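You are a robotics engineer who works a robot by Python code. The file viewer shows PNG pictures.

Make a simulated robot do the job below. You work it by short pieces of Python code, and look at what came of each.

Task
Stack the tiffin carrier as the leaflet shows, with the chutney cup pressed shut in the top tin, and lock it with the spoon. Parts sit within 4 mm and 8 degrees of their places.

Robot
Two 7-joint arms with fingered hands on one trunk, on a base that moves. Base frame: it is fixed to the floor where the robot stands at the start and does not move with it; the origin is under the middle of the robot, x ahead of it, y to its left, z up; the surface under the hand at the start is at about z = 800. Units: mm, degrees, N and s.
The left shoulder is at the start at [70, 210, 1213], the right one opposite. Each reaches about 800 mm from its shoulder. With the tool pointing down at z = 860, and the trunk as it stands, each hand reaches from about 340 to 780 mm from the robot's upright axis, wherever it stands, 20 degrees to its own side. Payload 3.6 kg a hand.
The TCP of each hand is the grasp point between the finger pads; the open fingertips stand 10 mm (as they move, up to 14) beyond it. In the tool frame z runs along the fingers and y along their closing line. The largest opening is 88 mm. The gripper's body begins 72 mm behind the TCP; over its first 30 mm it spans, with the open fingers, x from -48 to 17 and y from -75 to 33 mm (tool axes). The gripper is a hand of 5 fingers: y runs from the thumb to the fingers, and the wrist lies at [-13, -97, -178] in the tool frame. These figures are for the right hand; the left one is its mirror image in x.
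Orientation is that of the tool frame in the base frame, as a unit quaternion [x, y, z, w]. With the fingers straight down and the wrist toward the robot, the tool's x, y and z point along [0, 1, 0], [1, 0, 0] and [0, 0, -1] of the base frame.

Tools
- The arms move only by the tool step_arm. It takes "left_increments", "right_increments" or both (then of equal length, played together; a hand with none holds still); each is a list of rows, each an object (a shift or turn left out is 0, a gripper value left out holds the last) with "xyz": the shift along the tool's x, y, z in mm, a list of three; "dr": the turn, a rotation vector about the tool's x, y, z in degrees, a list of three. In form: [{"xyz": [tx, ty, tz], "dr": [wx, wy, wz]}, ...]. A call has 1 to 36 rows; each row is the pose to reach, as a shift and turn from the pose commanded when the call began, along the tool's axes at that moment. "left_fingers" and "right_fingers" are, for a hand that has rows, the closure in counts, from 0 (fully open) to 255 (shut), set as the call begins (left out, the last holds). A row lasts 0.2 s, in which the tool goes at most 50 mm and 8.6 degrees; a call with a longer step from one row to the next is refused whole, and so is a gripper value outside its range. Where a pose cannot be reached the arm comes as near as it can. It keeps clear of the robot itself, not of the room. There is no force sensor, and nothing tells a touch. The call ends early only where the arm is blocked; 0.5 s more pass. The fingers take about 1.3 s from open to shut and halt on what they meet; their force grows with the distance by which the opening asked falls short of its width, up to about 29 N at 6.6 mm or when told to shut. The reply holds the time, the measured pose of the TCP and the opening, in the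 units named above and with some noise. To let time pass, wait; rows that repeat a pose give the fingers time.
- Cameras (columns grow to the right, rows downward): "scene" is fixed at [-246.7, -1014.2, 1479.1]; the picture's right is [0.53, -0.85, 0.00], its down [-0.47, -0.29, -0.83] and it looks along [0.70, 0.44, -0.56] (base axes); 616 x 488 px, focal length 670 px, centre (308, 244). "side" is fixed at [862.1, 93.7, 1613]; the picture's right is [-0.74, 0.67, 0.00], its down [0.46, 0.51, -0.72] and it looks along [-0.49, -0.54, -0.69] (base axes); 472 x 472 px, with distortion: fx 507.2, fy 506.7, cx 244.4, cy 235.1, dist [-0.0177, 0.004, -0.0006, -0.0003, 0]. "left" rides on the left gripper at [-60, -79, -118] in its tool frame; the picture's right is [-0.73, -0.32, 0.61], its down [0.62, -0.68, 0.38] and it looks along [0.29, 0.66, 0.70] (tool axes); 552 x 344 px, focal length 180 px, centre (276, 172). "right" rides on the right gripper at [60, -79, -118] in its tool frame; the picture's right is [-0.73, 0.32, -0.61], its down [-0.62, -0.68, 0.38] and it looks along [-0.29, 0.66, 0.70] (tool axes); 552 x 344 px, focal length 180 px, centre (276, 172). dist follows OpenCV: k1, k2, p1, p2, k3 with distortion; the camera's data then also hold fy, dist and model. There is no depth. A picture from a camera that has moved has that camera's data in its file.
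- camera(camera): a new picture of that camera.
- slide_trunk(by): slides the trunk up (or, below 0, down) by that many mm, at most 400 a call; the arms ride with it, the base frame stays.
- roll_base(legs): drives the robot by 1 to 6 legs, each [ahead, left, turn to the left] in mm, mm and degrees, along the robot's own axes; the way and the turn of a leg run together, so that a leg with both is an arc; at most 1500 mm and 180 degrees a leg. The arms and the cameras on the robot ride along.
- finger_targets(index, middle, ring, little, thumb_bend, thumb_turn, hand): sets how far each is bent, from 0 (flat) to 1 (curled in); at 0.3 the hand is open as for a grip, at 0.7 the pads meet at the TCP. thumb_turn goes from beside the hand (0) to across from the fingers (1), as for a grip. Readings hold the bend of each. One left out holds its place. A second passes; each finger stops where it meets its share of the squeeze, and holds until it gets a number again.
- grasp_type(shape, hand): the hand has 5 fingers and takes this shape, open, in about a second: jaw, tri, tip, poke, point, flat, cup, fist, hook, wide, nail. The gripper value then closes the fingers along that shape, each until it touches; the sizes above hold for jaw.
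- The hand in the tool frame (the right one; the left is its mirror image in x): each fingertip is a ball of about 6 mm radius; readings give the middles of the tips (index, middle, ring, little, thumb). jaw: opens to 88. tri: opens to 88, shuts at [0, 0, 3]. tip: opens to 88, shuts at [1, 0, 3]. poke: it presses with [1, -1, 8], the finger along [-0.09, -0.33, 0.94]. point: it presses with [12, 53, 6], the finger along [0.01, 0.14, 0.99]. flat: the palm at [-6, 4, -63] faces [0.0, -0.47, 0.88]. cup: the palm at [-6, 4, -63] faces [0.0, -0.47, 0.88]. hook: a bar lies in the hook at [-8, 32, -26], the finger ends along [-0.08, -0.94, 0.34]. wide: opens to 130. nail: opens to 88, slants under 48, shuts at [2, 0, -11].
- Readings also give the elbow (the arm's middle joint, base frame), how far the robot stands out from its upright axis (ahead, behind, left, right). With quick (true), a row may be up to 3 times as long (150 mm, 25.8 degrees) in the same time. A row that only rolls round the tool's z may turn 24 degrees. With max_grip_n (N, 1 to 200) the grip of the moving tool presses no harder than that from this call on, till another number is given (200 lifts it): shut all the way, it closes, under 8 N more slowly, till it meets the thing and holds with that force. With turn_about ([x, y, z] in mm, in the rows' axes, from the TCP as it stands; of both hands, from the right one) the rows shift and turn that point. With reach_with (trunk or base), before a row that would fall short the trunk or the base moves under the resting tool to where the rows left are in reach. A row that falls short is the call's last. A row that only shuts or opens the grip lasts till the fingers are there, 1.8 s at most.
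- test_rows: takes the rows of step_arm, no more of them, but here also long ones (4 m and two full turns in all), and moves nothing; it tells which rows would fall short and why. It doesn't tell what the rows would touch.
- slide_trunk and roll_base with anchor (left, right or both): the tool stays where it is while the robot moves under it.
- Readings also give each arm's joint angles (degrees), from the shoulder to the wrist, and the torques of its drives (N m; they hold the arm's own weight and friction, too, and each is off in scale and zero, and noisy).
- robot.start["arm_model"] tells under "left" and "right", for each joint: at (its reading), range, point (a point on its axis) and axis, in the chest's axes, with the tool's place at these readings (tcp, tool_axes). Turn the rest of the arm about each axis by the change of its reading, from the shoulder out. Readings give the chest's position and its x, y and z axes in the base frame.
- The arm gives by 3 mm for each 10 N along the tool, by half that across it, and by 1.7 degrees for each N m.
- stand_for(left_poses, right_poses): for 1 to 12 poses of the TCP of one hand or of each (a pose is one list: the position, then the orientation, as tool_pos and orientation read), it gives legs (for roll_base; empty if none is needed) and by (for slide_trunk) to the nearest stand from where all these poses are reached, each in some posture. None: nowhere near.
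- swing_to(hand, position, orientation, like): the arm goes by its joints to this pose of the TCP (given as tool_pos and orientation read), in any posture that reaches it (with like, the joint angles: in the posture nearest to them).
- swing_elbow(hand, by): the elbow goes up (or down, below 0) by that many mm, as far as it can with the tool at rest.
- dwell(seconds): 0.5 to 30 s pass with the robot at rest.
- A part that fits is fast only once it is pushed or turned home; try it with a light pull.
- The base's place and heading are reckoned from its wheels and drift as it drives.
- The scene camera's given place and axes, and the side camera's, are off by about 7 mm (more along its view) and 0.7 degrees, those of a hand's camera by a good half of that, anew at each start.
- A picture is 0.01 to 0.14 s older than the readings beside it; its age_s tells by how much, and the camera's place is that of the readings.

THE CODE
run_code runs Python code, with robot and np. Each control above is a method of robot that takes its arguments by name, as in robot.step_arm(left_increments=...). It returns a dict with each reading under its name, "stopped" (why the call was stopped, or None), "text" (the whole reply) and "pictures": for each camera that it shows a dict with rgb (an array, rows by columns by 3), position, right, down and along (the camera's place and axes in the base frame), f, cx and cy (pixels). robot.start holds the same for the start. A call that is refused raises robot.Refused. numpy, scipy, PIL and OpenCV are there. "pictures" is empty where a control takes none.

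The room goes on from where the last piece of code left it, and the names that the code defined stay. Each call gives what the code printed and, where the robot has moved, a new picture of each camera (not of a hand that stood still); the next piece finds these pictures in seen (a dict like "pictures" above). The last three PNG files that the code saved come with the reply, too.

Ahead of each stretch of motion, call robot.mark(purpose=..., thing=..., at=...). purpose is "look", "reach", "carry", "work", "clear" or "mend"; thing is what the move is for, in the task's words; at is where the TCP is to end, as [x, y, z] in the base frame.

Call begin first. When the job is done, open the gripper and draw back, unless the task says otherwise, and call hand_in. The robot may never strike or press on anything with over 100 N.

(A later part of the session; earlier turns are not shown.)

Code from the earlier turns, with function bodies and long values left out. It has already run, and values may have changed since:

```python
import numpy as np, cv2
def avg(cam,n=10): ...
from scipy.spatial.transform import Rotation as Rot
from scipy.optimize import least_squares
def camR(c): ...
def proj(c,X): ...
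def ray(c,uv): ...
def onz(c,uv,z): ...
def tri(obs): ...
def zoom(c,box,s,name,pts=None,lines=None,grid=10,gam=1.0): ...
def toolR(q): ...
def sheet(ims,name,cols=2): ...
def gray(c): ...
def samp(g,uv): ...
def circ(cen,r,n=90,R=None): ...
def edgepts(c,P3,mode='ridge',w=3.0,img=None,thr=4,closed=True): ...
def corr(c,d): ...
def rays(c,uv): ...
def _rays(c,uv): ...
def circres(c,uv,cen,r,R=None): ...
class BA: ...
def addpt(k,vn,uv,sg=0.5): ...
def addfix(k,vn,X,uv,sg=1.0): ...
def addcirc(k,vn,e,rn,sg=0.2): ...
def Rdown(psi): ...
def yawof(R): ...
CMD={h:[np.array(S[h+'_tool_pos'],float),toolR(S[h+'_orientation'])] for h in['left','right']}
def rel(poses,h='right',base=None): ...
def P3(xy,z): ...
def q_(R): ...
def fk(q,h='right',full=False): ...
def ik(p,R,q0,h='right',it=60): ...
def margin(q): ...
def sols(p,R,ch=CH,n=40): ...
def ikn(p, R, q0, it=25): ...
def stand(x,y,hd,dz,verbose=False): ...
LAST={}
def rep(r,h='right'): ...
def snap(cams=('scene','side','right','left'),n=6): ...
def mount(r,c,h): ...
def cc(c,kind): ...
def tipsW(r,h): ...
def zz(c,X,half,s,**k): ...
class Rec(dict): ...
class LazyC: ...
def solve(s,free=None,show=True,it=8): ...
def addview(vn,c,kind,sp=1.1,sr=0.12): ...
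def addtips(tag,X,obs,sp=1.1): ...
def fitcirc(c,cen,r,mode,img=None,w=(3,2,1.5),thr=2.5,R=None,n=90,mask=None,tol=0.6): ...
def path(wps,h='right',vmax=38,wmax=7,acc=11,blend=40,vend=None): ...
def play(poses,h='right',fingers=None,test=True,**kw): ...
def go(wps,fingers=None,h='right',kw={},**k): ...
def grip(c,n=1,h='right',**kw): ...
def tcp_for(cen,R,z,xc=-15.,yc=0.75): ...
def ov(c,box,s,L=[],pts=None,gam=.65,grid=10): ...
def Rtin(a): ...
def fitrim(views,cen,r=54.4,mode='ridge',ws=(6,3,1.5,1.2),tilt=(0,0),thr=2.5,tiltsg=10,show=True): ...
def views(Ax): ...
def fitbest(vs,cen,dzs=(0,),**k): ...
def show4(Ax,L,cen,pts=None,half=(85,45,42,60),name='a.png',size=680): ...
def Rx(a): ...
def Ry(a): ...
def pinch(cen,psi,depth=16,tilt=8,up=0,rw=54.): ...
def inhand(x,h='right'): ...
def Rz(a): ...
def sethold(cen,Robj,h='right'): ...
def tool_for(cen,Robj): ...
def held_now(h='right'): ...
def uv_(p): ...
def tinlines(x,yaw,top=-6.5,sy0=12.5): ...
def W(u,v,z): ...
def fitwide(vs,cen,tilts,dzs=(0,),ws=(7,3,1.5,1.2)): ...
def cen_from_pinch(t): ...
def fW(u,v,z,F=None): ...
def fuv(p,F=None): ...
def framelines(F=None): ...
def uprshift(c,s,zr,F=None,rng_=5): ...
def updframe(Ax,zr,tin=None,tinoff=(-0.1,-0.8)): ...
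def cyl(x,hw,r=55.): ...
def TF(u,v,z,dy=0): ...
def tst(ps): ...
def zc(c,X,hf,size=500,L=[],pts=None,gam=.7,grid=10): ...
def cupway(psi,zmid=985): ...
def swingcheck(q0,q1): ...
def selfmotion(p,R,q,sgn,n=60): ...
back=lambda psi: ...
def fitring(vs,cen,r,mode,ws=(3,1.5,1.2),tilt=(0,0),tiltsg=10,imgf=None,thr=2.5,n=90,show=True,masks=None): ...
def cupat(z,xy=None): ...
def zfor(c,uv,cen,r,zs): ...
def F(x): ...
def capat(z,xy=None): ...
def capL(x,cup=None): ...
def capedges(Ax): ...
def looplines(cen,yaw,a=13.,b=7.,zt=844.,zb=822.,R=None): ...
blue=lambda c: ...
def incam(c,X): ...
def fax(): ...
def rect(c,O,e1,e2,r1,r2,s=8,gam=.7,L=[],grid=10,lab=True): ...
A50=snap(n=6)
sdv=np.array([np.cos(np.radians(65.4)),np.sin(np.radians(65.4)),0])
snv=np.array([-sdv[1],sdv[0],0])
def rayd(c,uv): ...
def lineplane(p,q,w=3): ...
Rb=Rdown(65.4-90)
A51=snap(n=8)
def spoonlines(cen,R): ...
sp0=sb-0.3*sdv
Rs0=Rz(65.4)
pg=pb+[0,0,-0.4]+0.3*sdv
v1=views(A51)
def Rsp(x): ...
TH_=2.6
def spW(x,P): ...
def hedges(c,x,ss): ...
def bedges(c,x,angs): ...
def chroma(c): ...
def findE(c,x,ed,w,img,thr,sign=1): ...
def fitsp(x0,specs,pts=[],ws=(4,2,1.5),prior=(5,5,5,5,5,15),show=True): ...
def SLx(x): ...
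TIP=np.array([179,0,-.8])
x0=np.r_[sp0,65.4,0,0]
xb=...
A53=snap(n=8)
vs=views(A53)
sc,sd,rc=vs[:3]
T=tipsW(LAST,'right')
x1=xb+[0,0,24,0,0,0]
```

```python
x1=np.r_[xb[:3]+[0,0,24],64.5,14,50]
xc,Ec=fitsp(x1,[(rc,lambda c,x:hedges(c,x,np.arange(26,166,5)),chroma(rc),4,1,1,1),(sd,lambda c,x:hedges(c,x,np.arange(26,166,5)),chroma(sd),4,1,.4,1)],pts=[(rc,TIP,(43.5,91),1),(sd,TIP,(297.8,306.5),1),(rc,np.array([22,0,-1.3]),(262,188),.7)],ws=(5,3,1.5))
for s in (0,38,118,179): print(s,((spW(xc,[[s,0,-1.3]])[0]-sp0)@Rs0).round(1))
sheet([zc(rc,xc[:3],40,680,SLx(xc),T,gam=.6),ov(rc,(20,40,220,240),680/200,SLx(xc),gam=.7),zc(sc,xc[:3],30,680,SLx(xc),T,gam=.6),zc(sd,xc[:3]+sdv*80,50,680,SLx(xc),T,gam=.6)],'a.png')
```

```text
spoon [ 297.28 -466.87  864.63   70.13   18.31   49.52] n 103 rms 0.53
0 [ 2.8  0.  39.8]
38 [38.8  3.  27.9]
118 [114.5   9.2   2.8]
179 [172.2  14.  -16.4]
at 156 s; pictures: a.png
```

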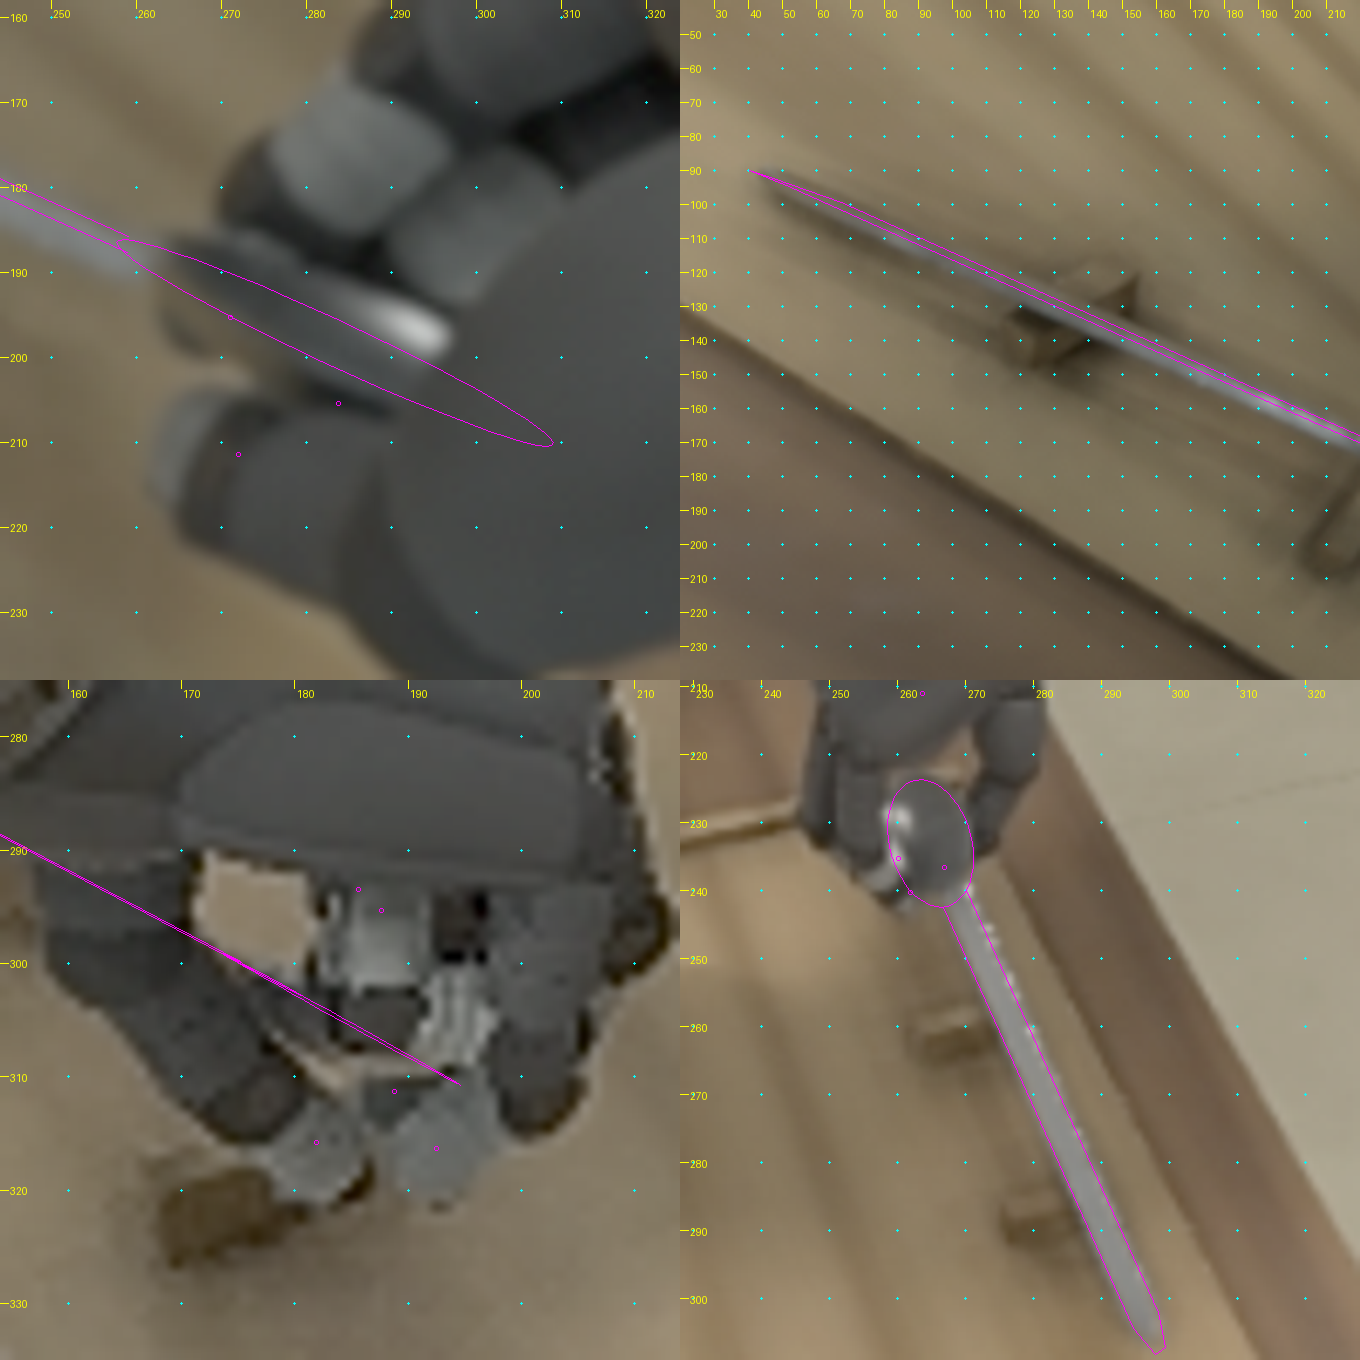

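```python
for px in [(190,378),(215,370),(240,358)]: print(((onz(sc,px,817)-sp0)@Rs0).round(0))
ps_=sp0-23.7*sdv; ps_[2]=818.0; Rs_=Rdown(65.4-90-3.5)
print(tst(path([(ps_,Rs_,8)])))
robot.mark(purpose='mend',thing='spoon',at=[float(v) for v in ps_])
go([(ps_,Rs_,8)])
A54=snap(n=8); vs=views(A54); sc,sd,rc=vs[:3]; T=tipsW(LAST,'right')
x1=np.r_[sp0-21*sdv+[0,0,9],65.4,3,45]
sheet([zc(rc,x1[:3],40,680,SLx(x1),T,gam=.6),ov(rc,(0,0,240,240),680/240,SLx(x1),gam=.7),zc(sc,x1[:3],30,680,SLx(x1),T,gam=.6),zc(sd,x1[:3]+sdv*80,50,680,SLx(x1),T,gam=.6)],'a.png')
```

```text
[-88.  37.  -7.]
[-93.   2.  -7.]
[-91. -38.  -7.]
every row is in reach
t 157.5 stop None pos [283.7, -489.4, 818.4] yaw -28.15 z [-0.002  0.003 -1.   ] gap 0.0 q [-41.2, 24.2, 16.6, 118.3, 8.8, -49.0, 35.3]
  rows 6 cmd [ 285.2 -490.9  818. ] err [-1.5  1.5  0.4] bend [0.71, 0.71, 0.95, 0.96, 0.7, 1.0] tips [[7.0, 3.9, 3.1], [-7.1, 1.7, 2.2], [-21.8, -6.0, -46.5], [-31.5, -7.4, -52.2], [0.3, -4.2, 2.1]] tq [-0.9, 4.04, 2.83, 4.85, -0.23, 0.54, -0.01]
at 157 s; pictures: scene, right, side, a.png
```

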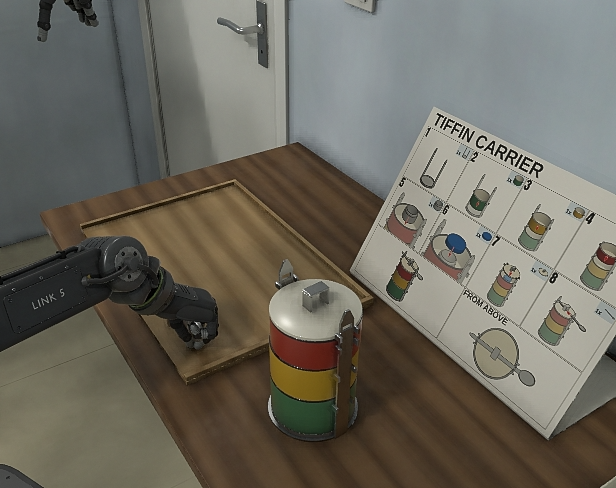

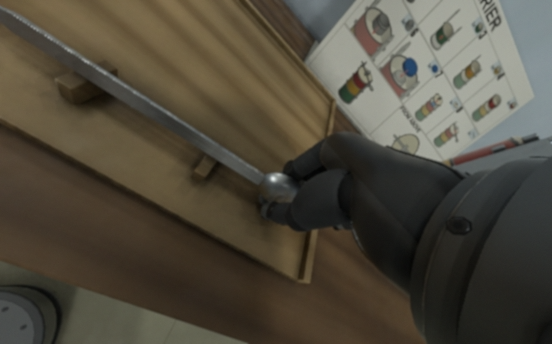

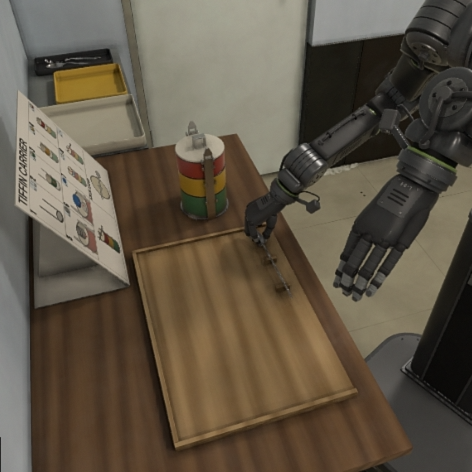

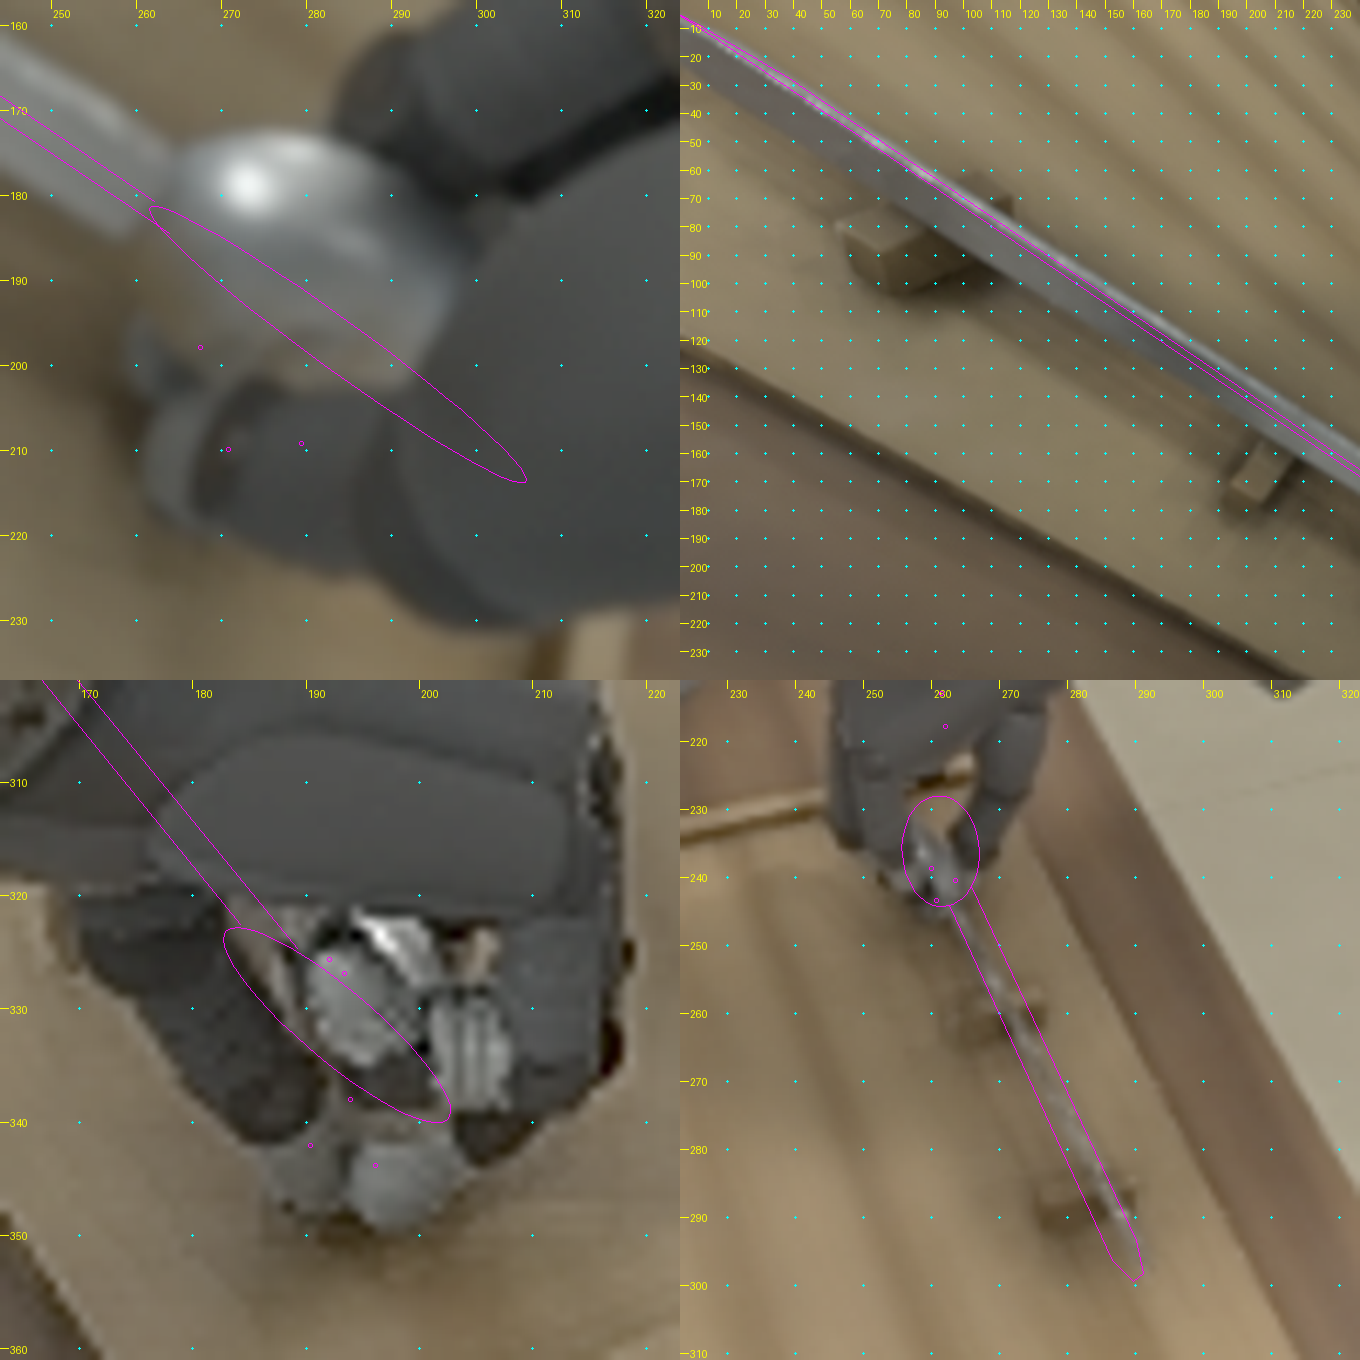

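```python
for r0 in (80,100,120):
    x1=np.r_[sp0-21*sdv+[0,0,7],65.4,2,r0]
    xd,Ed=fitsp(x1,[(rc,lambda c,x:hedges(c,x,np.arange(26,160,5)),chroma(rc),4,1,1.5,1),(sd,lambda c,x:hedges(c,x,np.arange(26,166,5)),chroma(sd),3,1,.4,1)],pts=[(rc,np.array([22,0,-1.3]),(262,179),.7)],ws=(6,3,1.5),prior=(3,3,4,5,5,30))
    for s in (0,59,139,179): print('  ',s,((spW(xd,[[s,0,-1.3]])[0]-sp0)@Rs0).round(1))
    if r0==100: xe=xd
print(((T-sp0)@Rs0).round(1))
sheet([zc(rc,xe[:3],40,680,SLx(xe),T,gam=.6),ov(rc,(0,0,140,140),680/140,SLx(xe),gam=.7),zc(sd,xe[:3],22,680,[],None,gam=.6),zc(sd,xe[:3]+sdv*80,42,680,[],None,gam=.8)],'a.png')
```

```text
spoon [ 290.84 -489.05  831.66   67.92    2.87  107.57] n 102 rms 0.67
   0 [-19.7  -3.1   8.1]
   59 [39.2 -0.5  5.1]
   139 [119.    3.    1.1]
   179 [158.9   4.8  -0.9]
spoon [ 291.08 -489.2   831.32   68.04    2.73  107.15] n 104 rms 0.67
   0 [-19.7  -3.4   7.7]
   59 [39.1 -0.7  4.9]
   139 [119.    3.    1.1]
   179 [158.9   4.8  -0.8]
spoon [ 290.85 -490.43  829.98   68.11    2.52  130.99] n 109 rms 0.42
   0 [-20.9  -3.9   6.8]
   59 [38.  -1.2  4.2]
   139 [117.8   2.6   0.7]
   179 [157.7   4.5  -1. ]
[[-16.2  -2.3  -8.7]
 [-30.1   0.8  -7.8]
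 [-44.4   9.2  40.9]
 [-54.   11.2  46.6]
 [-22.4   6.2  -7.7]]
at 157 s; pictures: a.png
```

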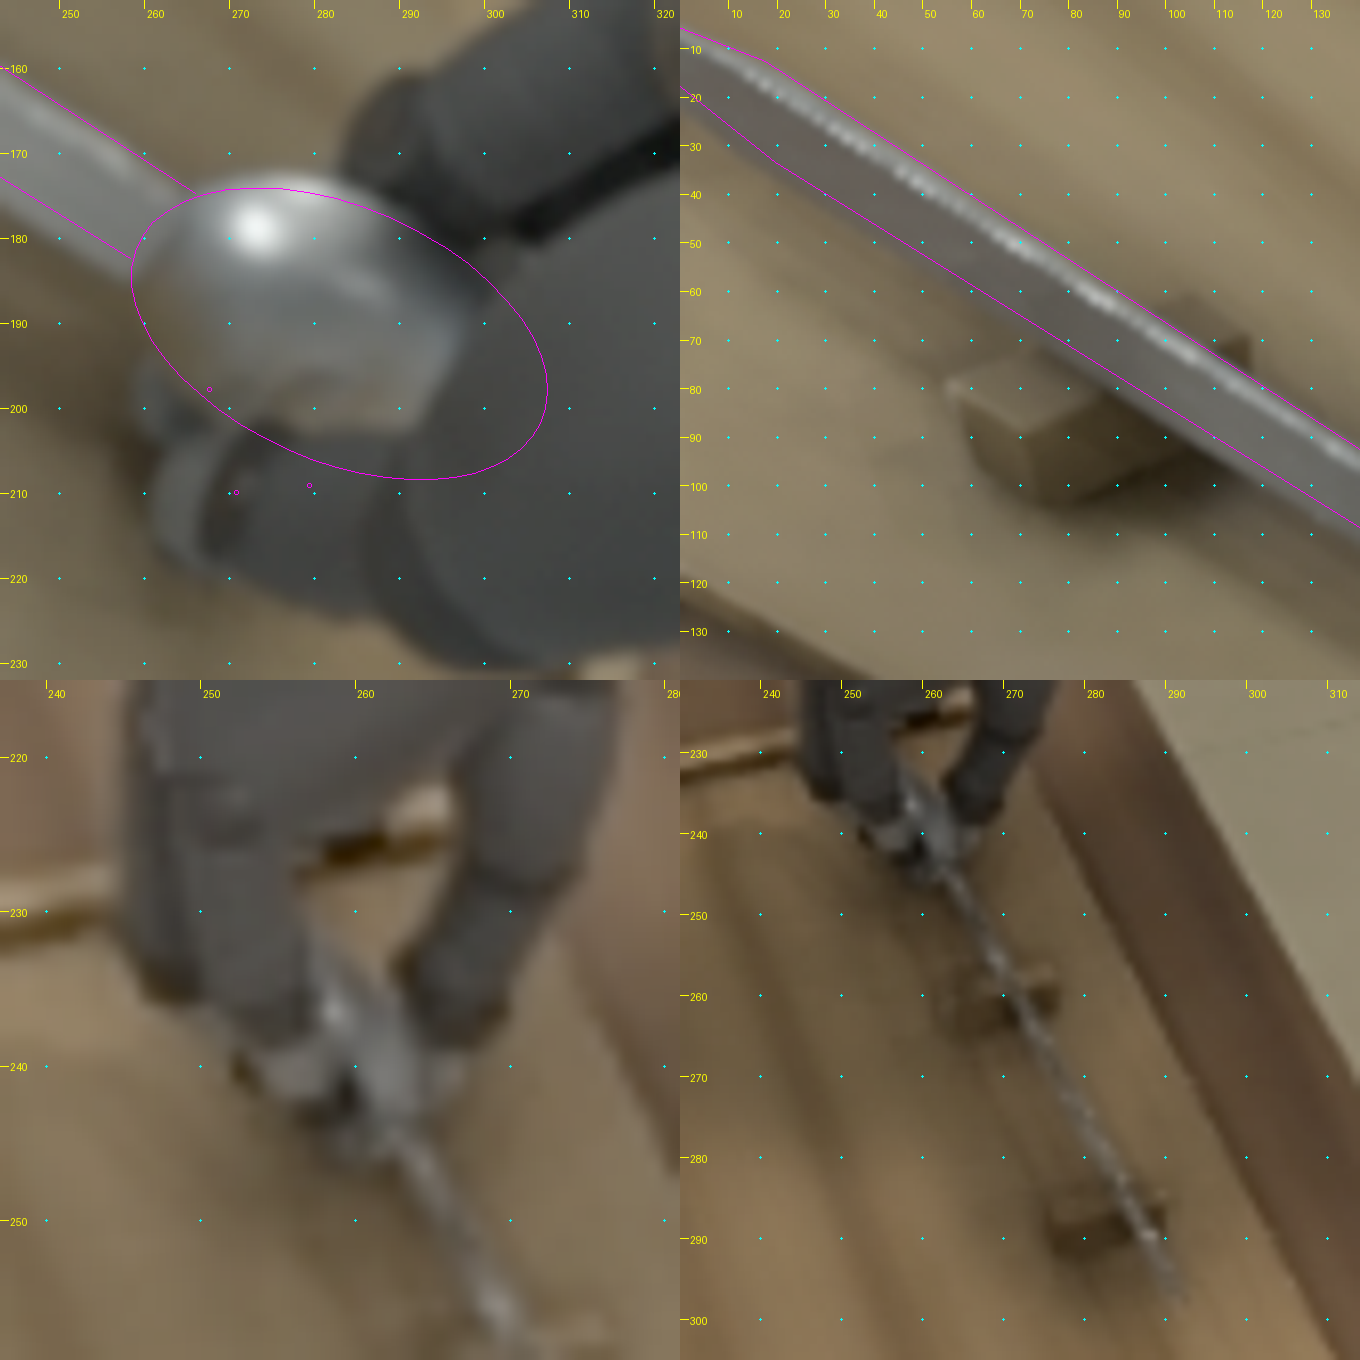

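```python
p,R=CMD['right']
o1=rect(sd,p,-R[:,1],np.array([0,0,1.]),(-50,120),(-30,140),s=4,gam=.55)[0]
o2=rect(sc,p,-R[:,1],np.array([0,0,1.]),(-50,120),(-30,140),s=4,gam=.55)[0]
o3=rect(rc,P3(p[:2],817),-R[:,1],R[:,0],(-50,120),(-70,100),s=4,gam=.7)[0]
o4=rect(cc(A50['side'],'side'),P3(p[:2],817),-R[:,1],R[:,0],(-50,120),(-70,100),s=4,gam=.7)[0]
sheet([o1,o2,o3,o4],'a.png')
def rollR(R,a,ax): return Rot.from_rotvec(np.radians(a)*np.array(ax)).as_matrix()@R
Rr=rollR(R,-42,sdv); print(Rr.round(2))
print(tst(path([(p+[0,0,10],Rr)],wmax=6)))
```

```text
[[ 0.46  0.65  0.61]
 [ 0.89 -0.36 -0.28]
 [ 0.04  0.67 -0.74]]
every row is in reach
at 157 s; pictures: scene, side, a.png
```

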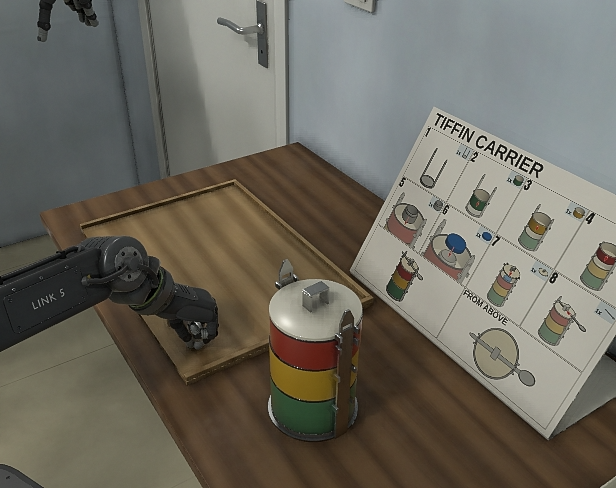

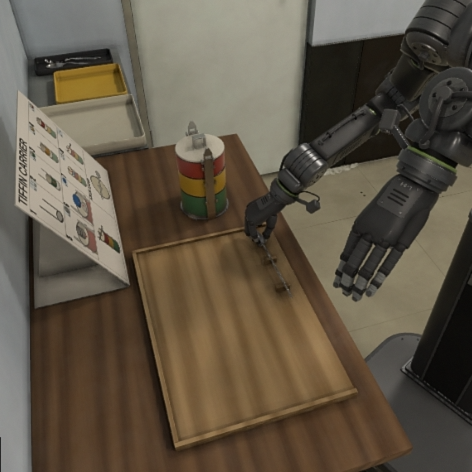

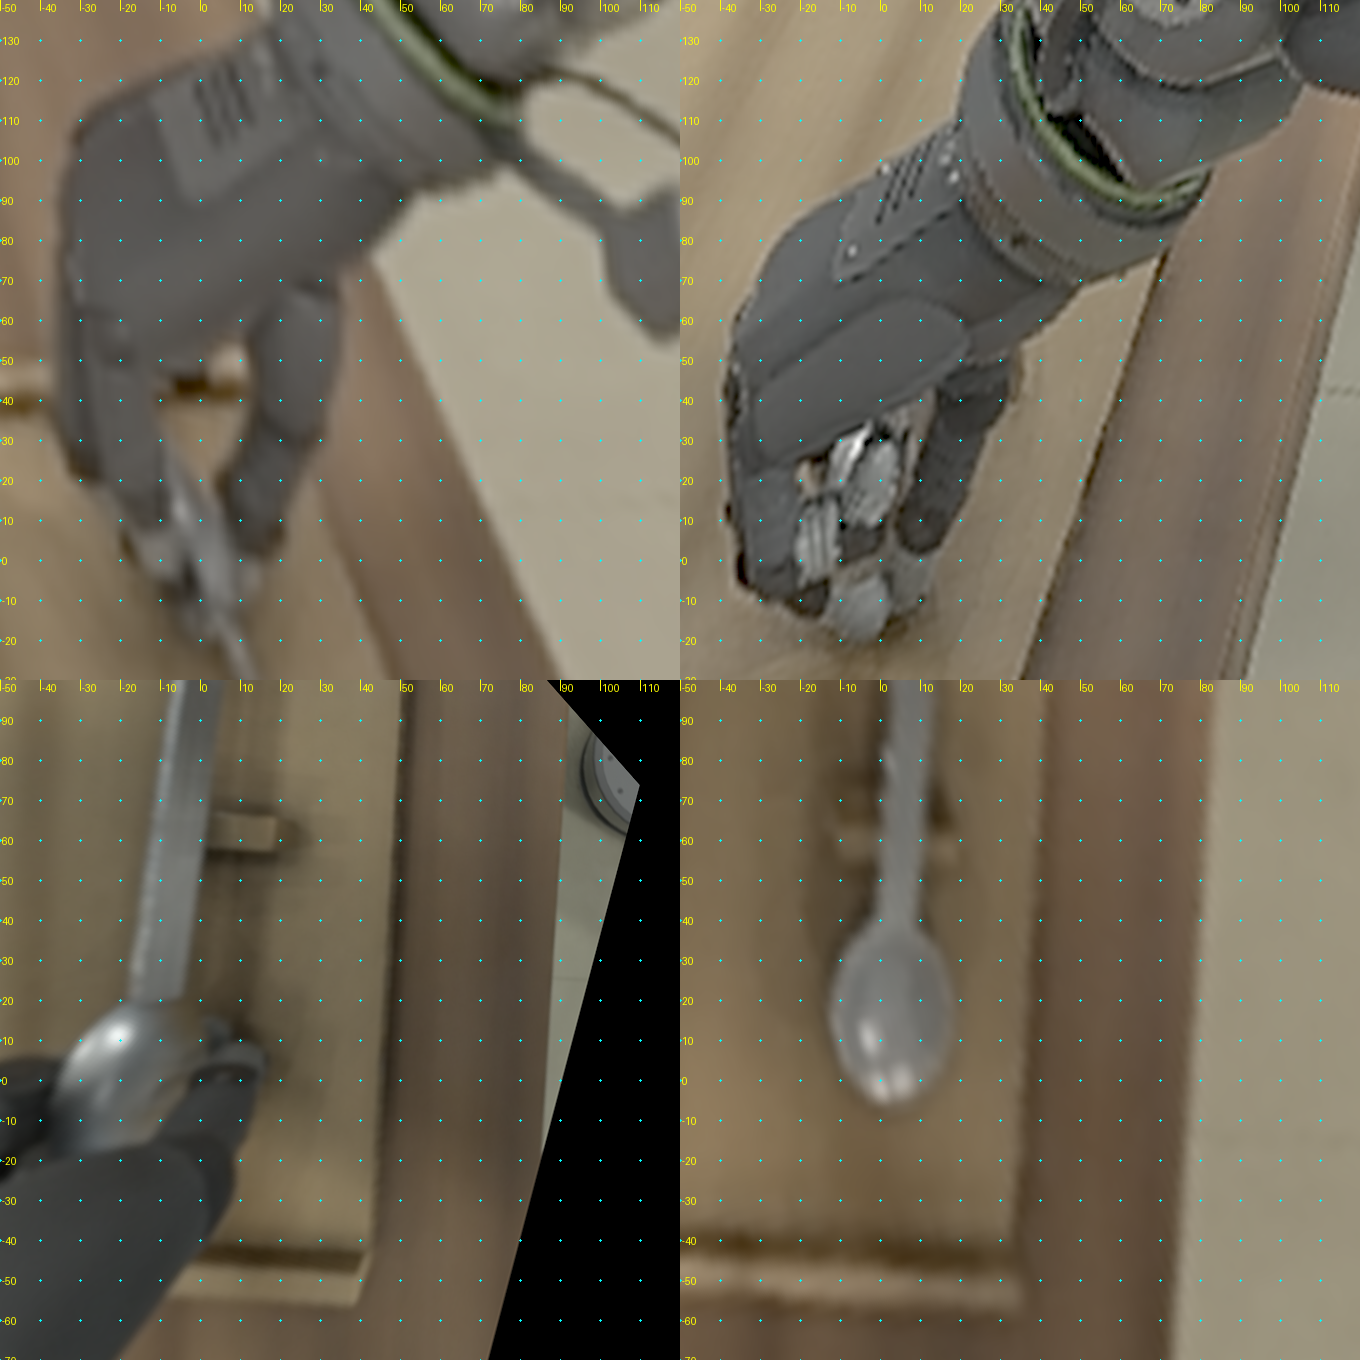

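```python
pr=p+[0,0,5.5]-3*snv
robot.mark(purpose='mend',thing='spoon',at=[float(v) for v in pr])
go([(pr,Rr)],wmax=6)
A55=snap(n=8); vs=views(A55); sc,sd,rc=vs[:3]; T=tipsW(LAST,'right')
print(((T-sp0)@Rs0).round(1))
cen=sp0-21*sdv+[0,0,12]
sheet([zc(rc,cen,45,680,gam=.6),ov(rc,(0,0,300,300),680/300,gam=.7),zc(sc,cen,30,680,gam=.6),zc(sd,cen+sdv*70,45,680,gam=.7)],'a.png')
```

```text
t 160.6 stop None pos [287.3, -492.4, 824.0] yaw -29.45 z [ 0.603 -0.286 -0.744] gap 0.0 q [-37.8, -8.0, 29.6, 102.4, -14.1, 14.3, 27.4]
  rows 11 cmd [ 287.9 -492.2  823.5] err [-0.6 -0.2  0.5] bend [0.71, 0.72, 1.0, 1.0, 0.74, 1.0] tips [[7.0, 3.9, 3.1], [-8.5, 0.5, 1.7], [-20.6, -4.1, -55.5], [-31.5, -3.7, -58.8], [1.1, -1.7, 0.9]] tq [-2.75, 1.43, 1.29, 5.64, 0.11, 0.69, -0.01]
[[-17.5  -7.9   0.5]
 [-32.7  -3.6  -1.2]
 [-44.   38.7  37.8]
 [-54.8  41.2  40.2]
 [-23.   -1.9  -1.8]]
at 161 s; pictures: scene, right, side, a.png
```

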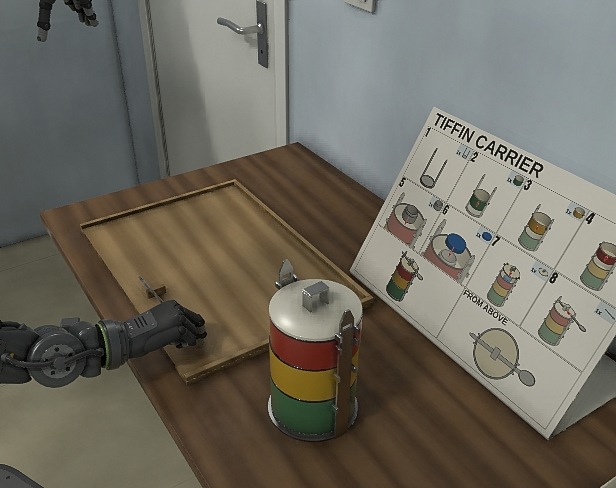

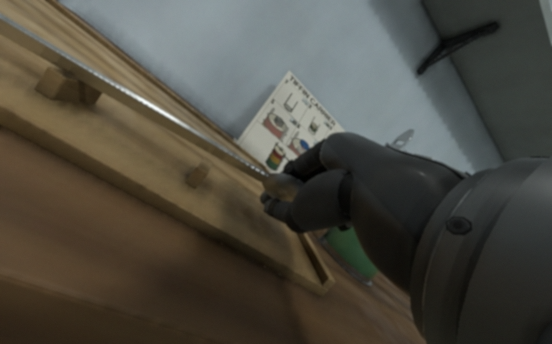

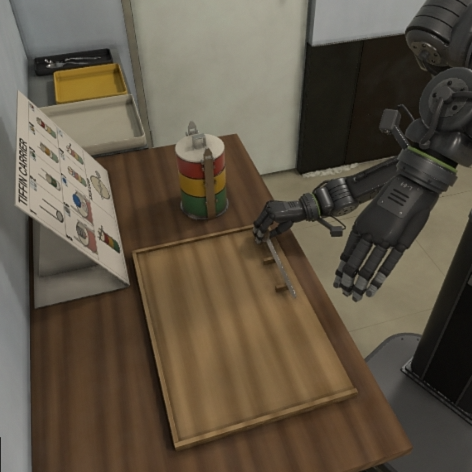

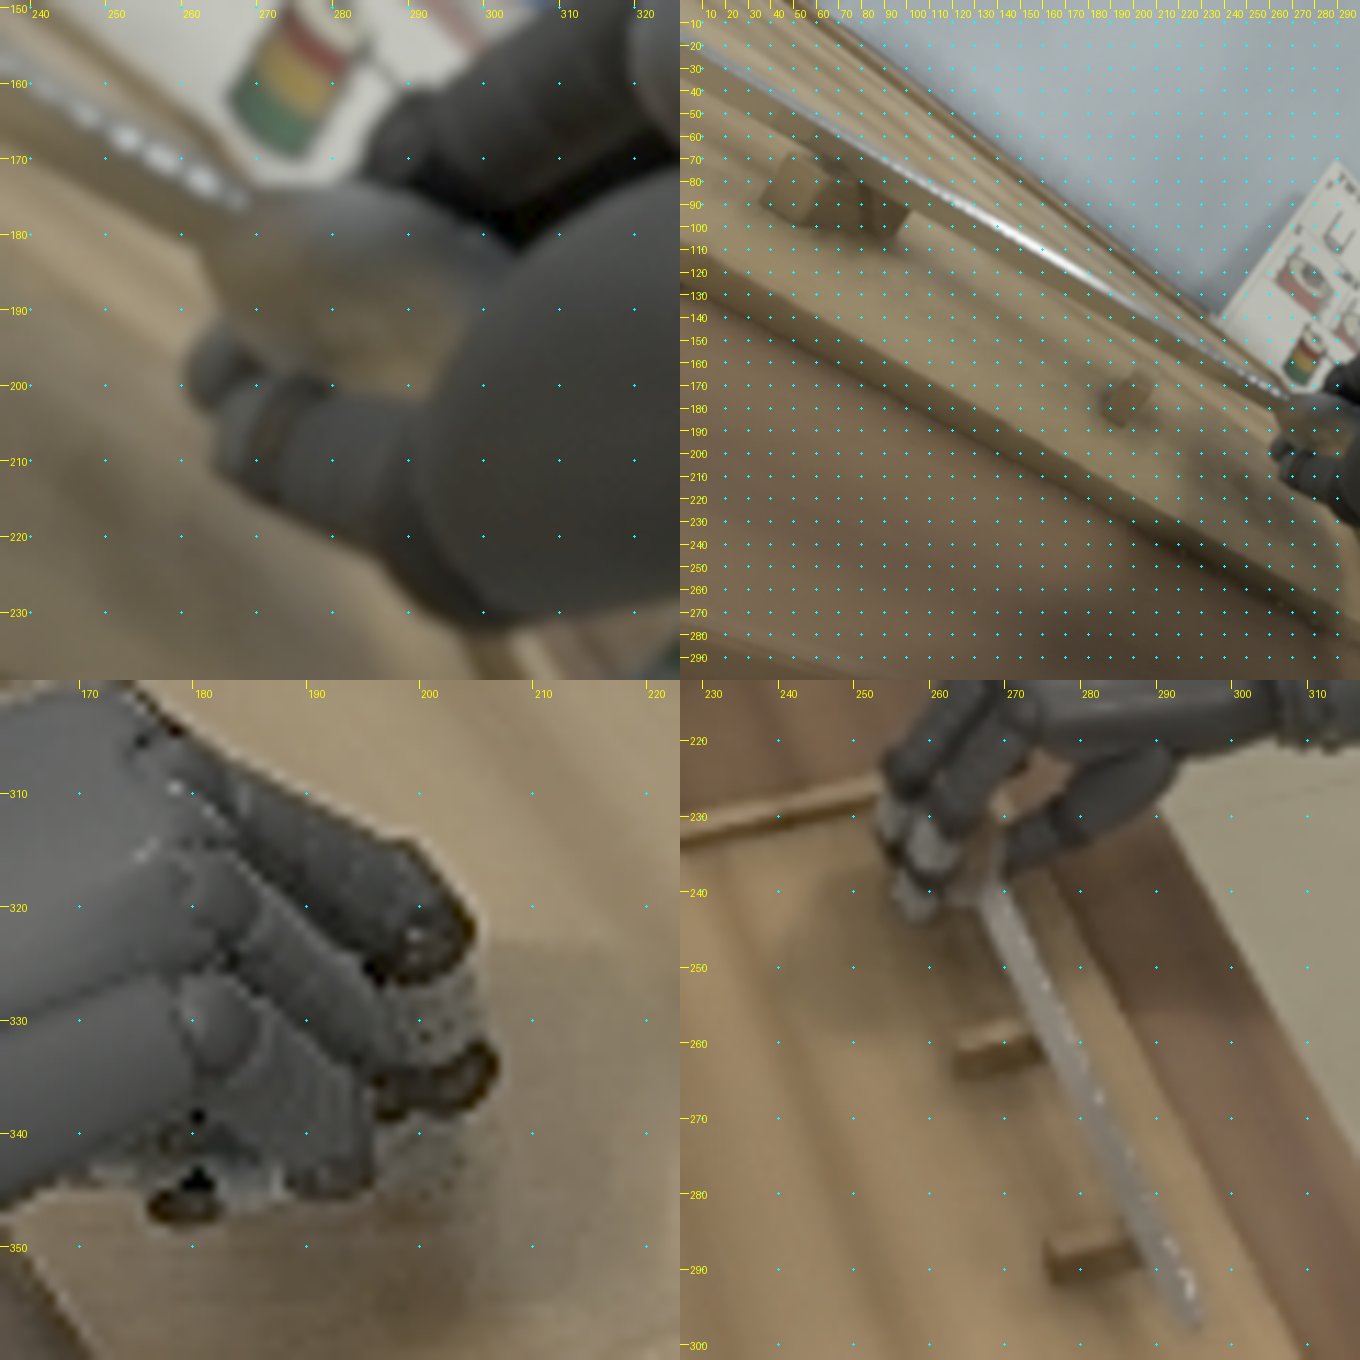

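```python
def lum(c): return c['f32'].mean(2)
x1=np.r_[sp0-21*sdv+8*snv+[0,0,11],67,3,58]
def pick(c,px,P,wt=1): return (c,np.array(P,float),px,wt)
xf,Ef=fitsp(x1,[(rc,lambda c,x:hedges(c,x,np.arange(26,160,5)),lum(rc),4,0,1,1),(sd,lambda c,x:hedges(c,x,np.arange(26,166,5)),chroma(sd),3,1,.4,1)],pts=[pick(rc,(265,179),[22,0,-1.3],.5),pick(sd,(295.3,298),TIP),pick(sc,(139.5,277),TIP,.3)],ws=(4,2,1.5),prior=(3,4,4,5,5,20))
for s in (0,59,139,179): print('  ',s,((spW(xf,[[s,0,-1.3]])[0]-sp0)@Rs0).round(1))
def restl(s0,z=820.8): 
    return np.array([P3((sp0+a*sdv+b*snv)[:2],z) for a,b in[(s0-4,-14),(s0+4,-14),(s0+4,15.5),(s0-4,15.5),(s0-4,-14)]])
RL=[restl(38),restl(118)]
def box(x): return [spW(x,[[22,y,z],[169,y,z]]) for y in(-5,5) for z in(0,-TH_)]
sheet([zc(rc,xf[:3],45,680,SLx(xf)+box(xf),T,gam=.6),ov(rc,(0,0,220,220),680/220,box(xf)+RL,gam=.7),zc(sc,xf[:3]+sdv*140,30,680,SLx(xf)+RL,gam=.6),zc(sd,cen+sdv*70,45,680,SLx(xf)+RL,gam=.7)],'a.png')
```

```text
spoon [ 279.46 -485.08  838.75   66.2     4.95   49.49] n 96 rms 0.55
   0 [-20.9   8.6  13.9]
   59 [37.9  9.5  8.8]
   139 [117.6  10.6   1.9]
   179 [157.4  11.1  -1.5]
at 161 s; pictures: a.png
```

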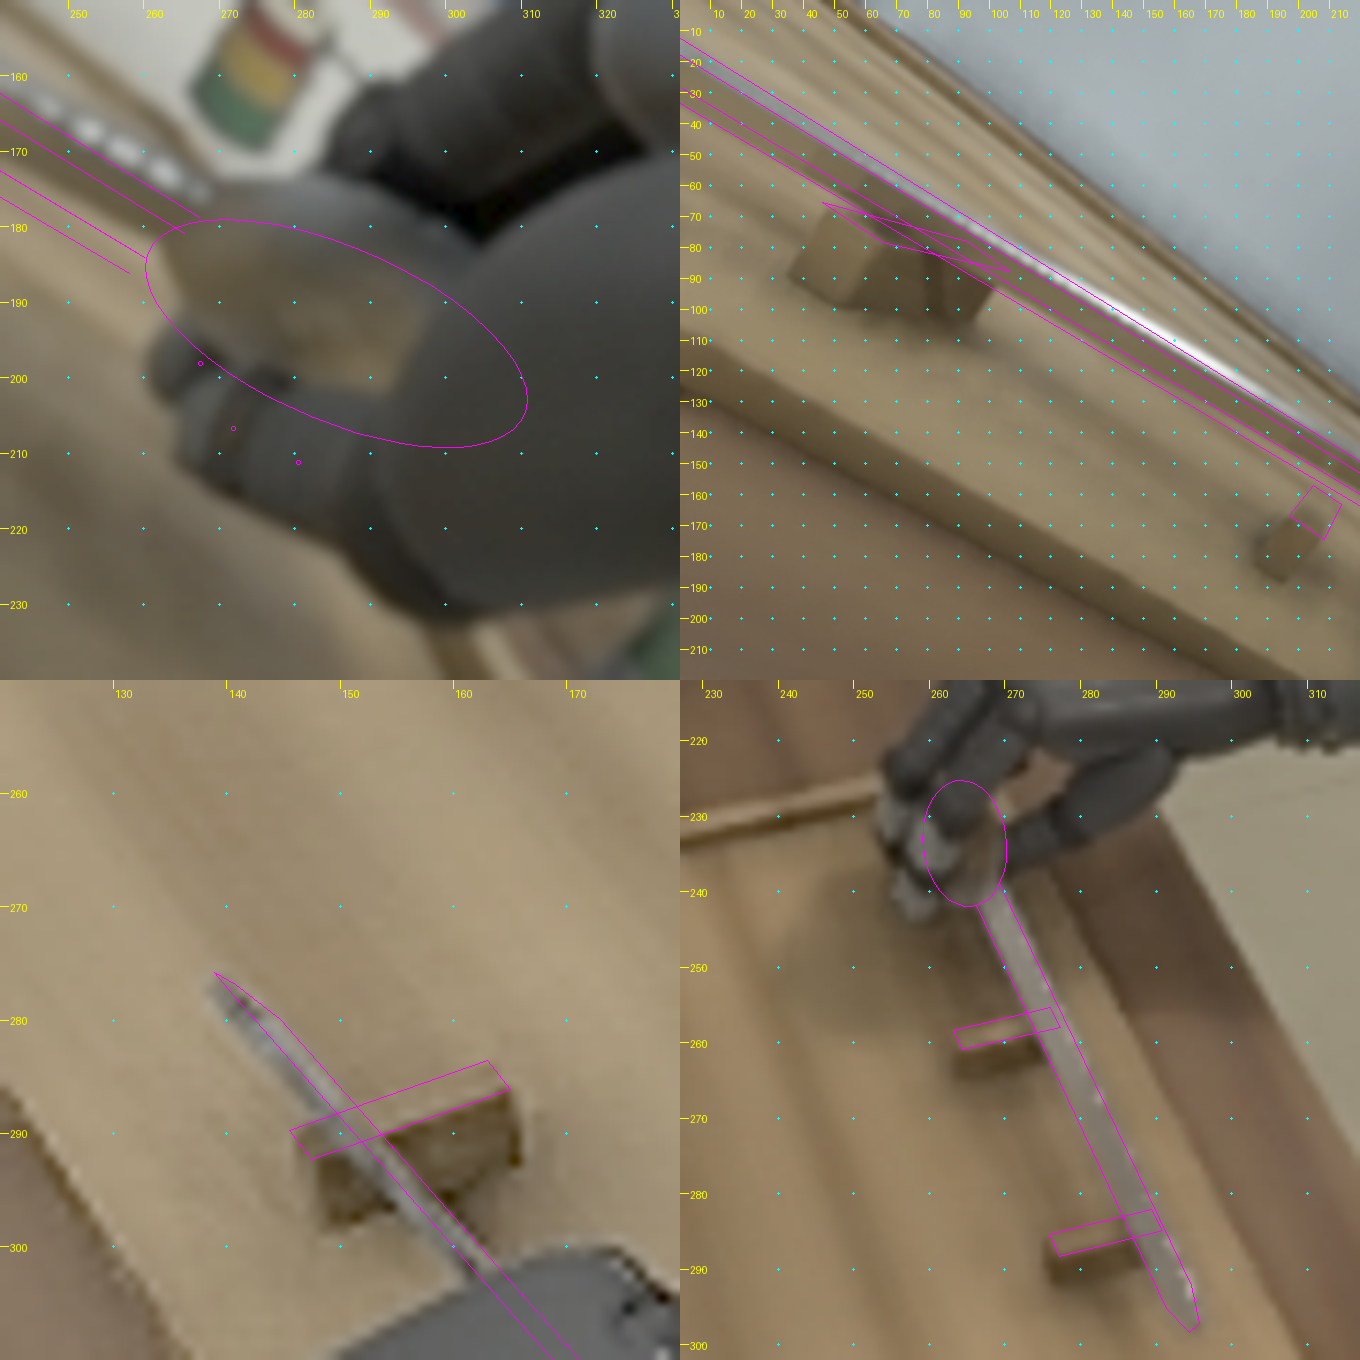

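```python
ax5=Rz(70.4)[:,0]
R1=rollR(Rdown(70.4-90),-25,ax5); p1=sp0-23*sdv-16*snv; p1[2]=821.3
print(tst(path([(p1,R1)],wmax=5)))
robot.mark(purpose='mend',thing='spoon',at=[float(v) for v in p1])
go([(p1,R1)],wmax=5)
A56a=snap(cams=('side','right'),n=4)
grip(203,1)
A56=snap(n=8); vs=views(A56); sc,sd,rc=vs[:3]; T=tipsW(LAST,'right')
print(((T-sp0)@Rs0).round(1))
cen=sp0-21*sdv-6*snv+[0,0,5]
sheet([zc(cc(A56a['side'],'side'),cen+sdv*70,45,680,RL,gam=.7),ov(rc,(0,0,320,320),680/320,gam=.7),zc(sc,cen+sdv*70,55,680,RL,gam=.6),zc(sd,cen+sdv*70,45,680,RL,gam=.7)],'a.png')
```

```text
every row is in reach
t 162.7 stop None pos [299.4, -496.8, 821.8] yaw -19.78 z [ 0.395 -0.14  -0.908] gap 0.0 q [-43.7, 12.9, 19.7, 110.1, -3.4, -10.9, 29.7]
  rows 8 cmd [ 300.  -496.9  821.3] err [-0.6  0.1  0.5] bend [0.71, 0.72, 1.0, 1.0, 0.74, 1.0] tips [[7.0, 3.9, 3.1], [-8.5, 0.5, 1.7], [-20.6, -4.1, -55.5], [-31.5, -3.7, -58.8], [1.1, -1.7, 0.9]] tq [-2.15, 3.74, 2.4, 5.27, 0.04, 0.63, 0.02]
t 164.2 stop None pos [300.9, -496.1, 823.4] yaw -19.76 z [ 0.396 -0.142 -0.907] gap 18.2 q [-43.8, 13.0, 19.8, 110.3, -3.3, -11.0, 29.7]
  rows 1 cmd [ 300.  -496.9  821.3] err [0.9 0.8 2.1] bend [0.62, 0.62, 0.95, 0.96, 0.62, 1.0] tips [[8.0, 14.9, 3.0], [-7.5, 14.5, 4.0], [-20.7, -5.9, -47.4], [-29.2, -7.0, -52.2], [0.6, -13.2, 2.0]] tq [-4.46, 2.68, 1.28, 3.13, 0.03, -0.3, -0.09]
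[[-12.7 -30.5   2.9]
 [-28.1 -31.8   1.9]
 [-44.7   7.   39.9]
 [-53.4   9.3  43.8]
 [-22.2  -5.3  -8. ]]
at 164 s; pictures: scene, right, side, a.png
```

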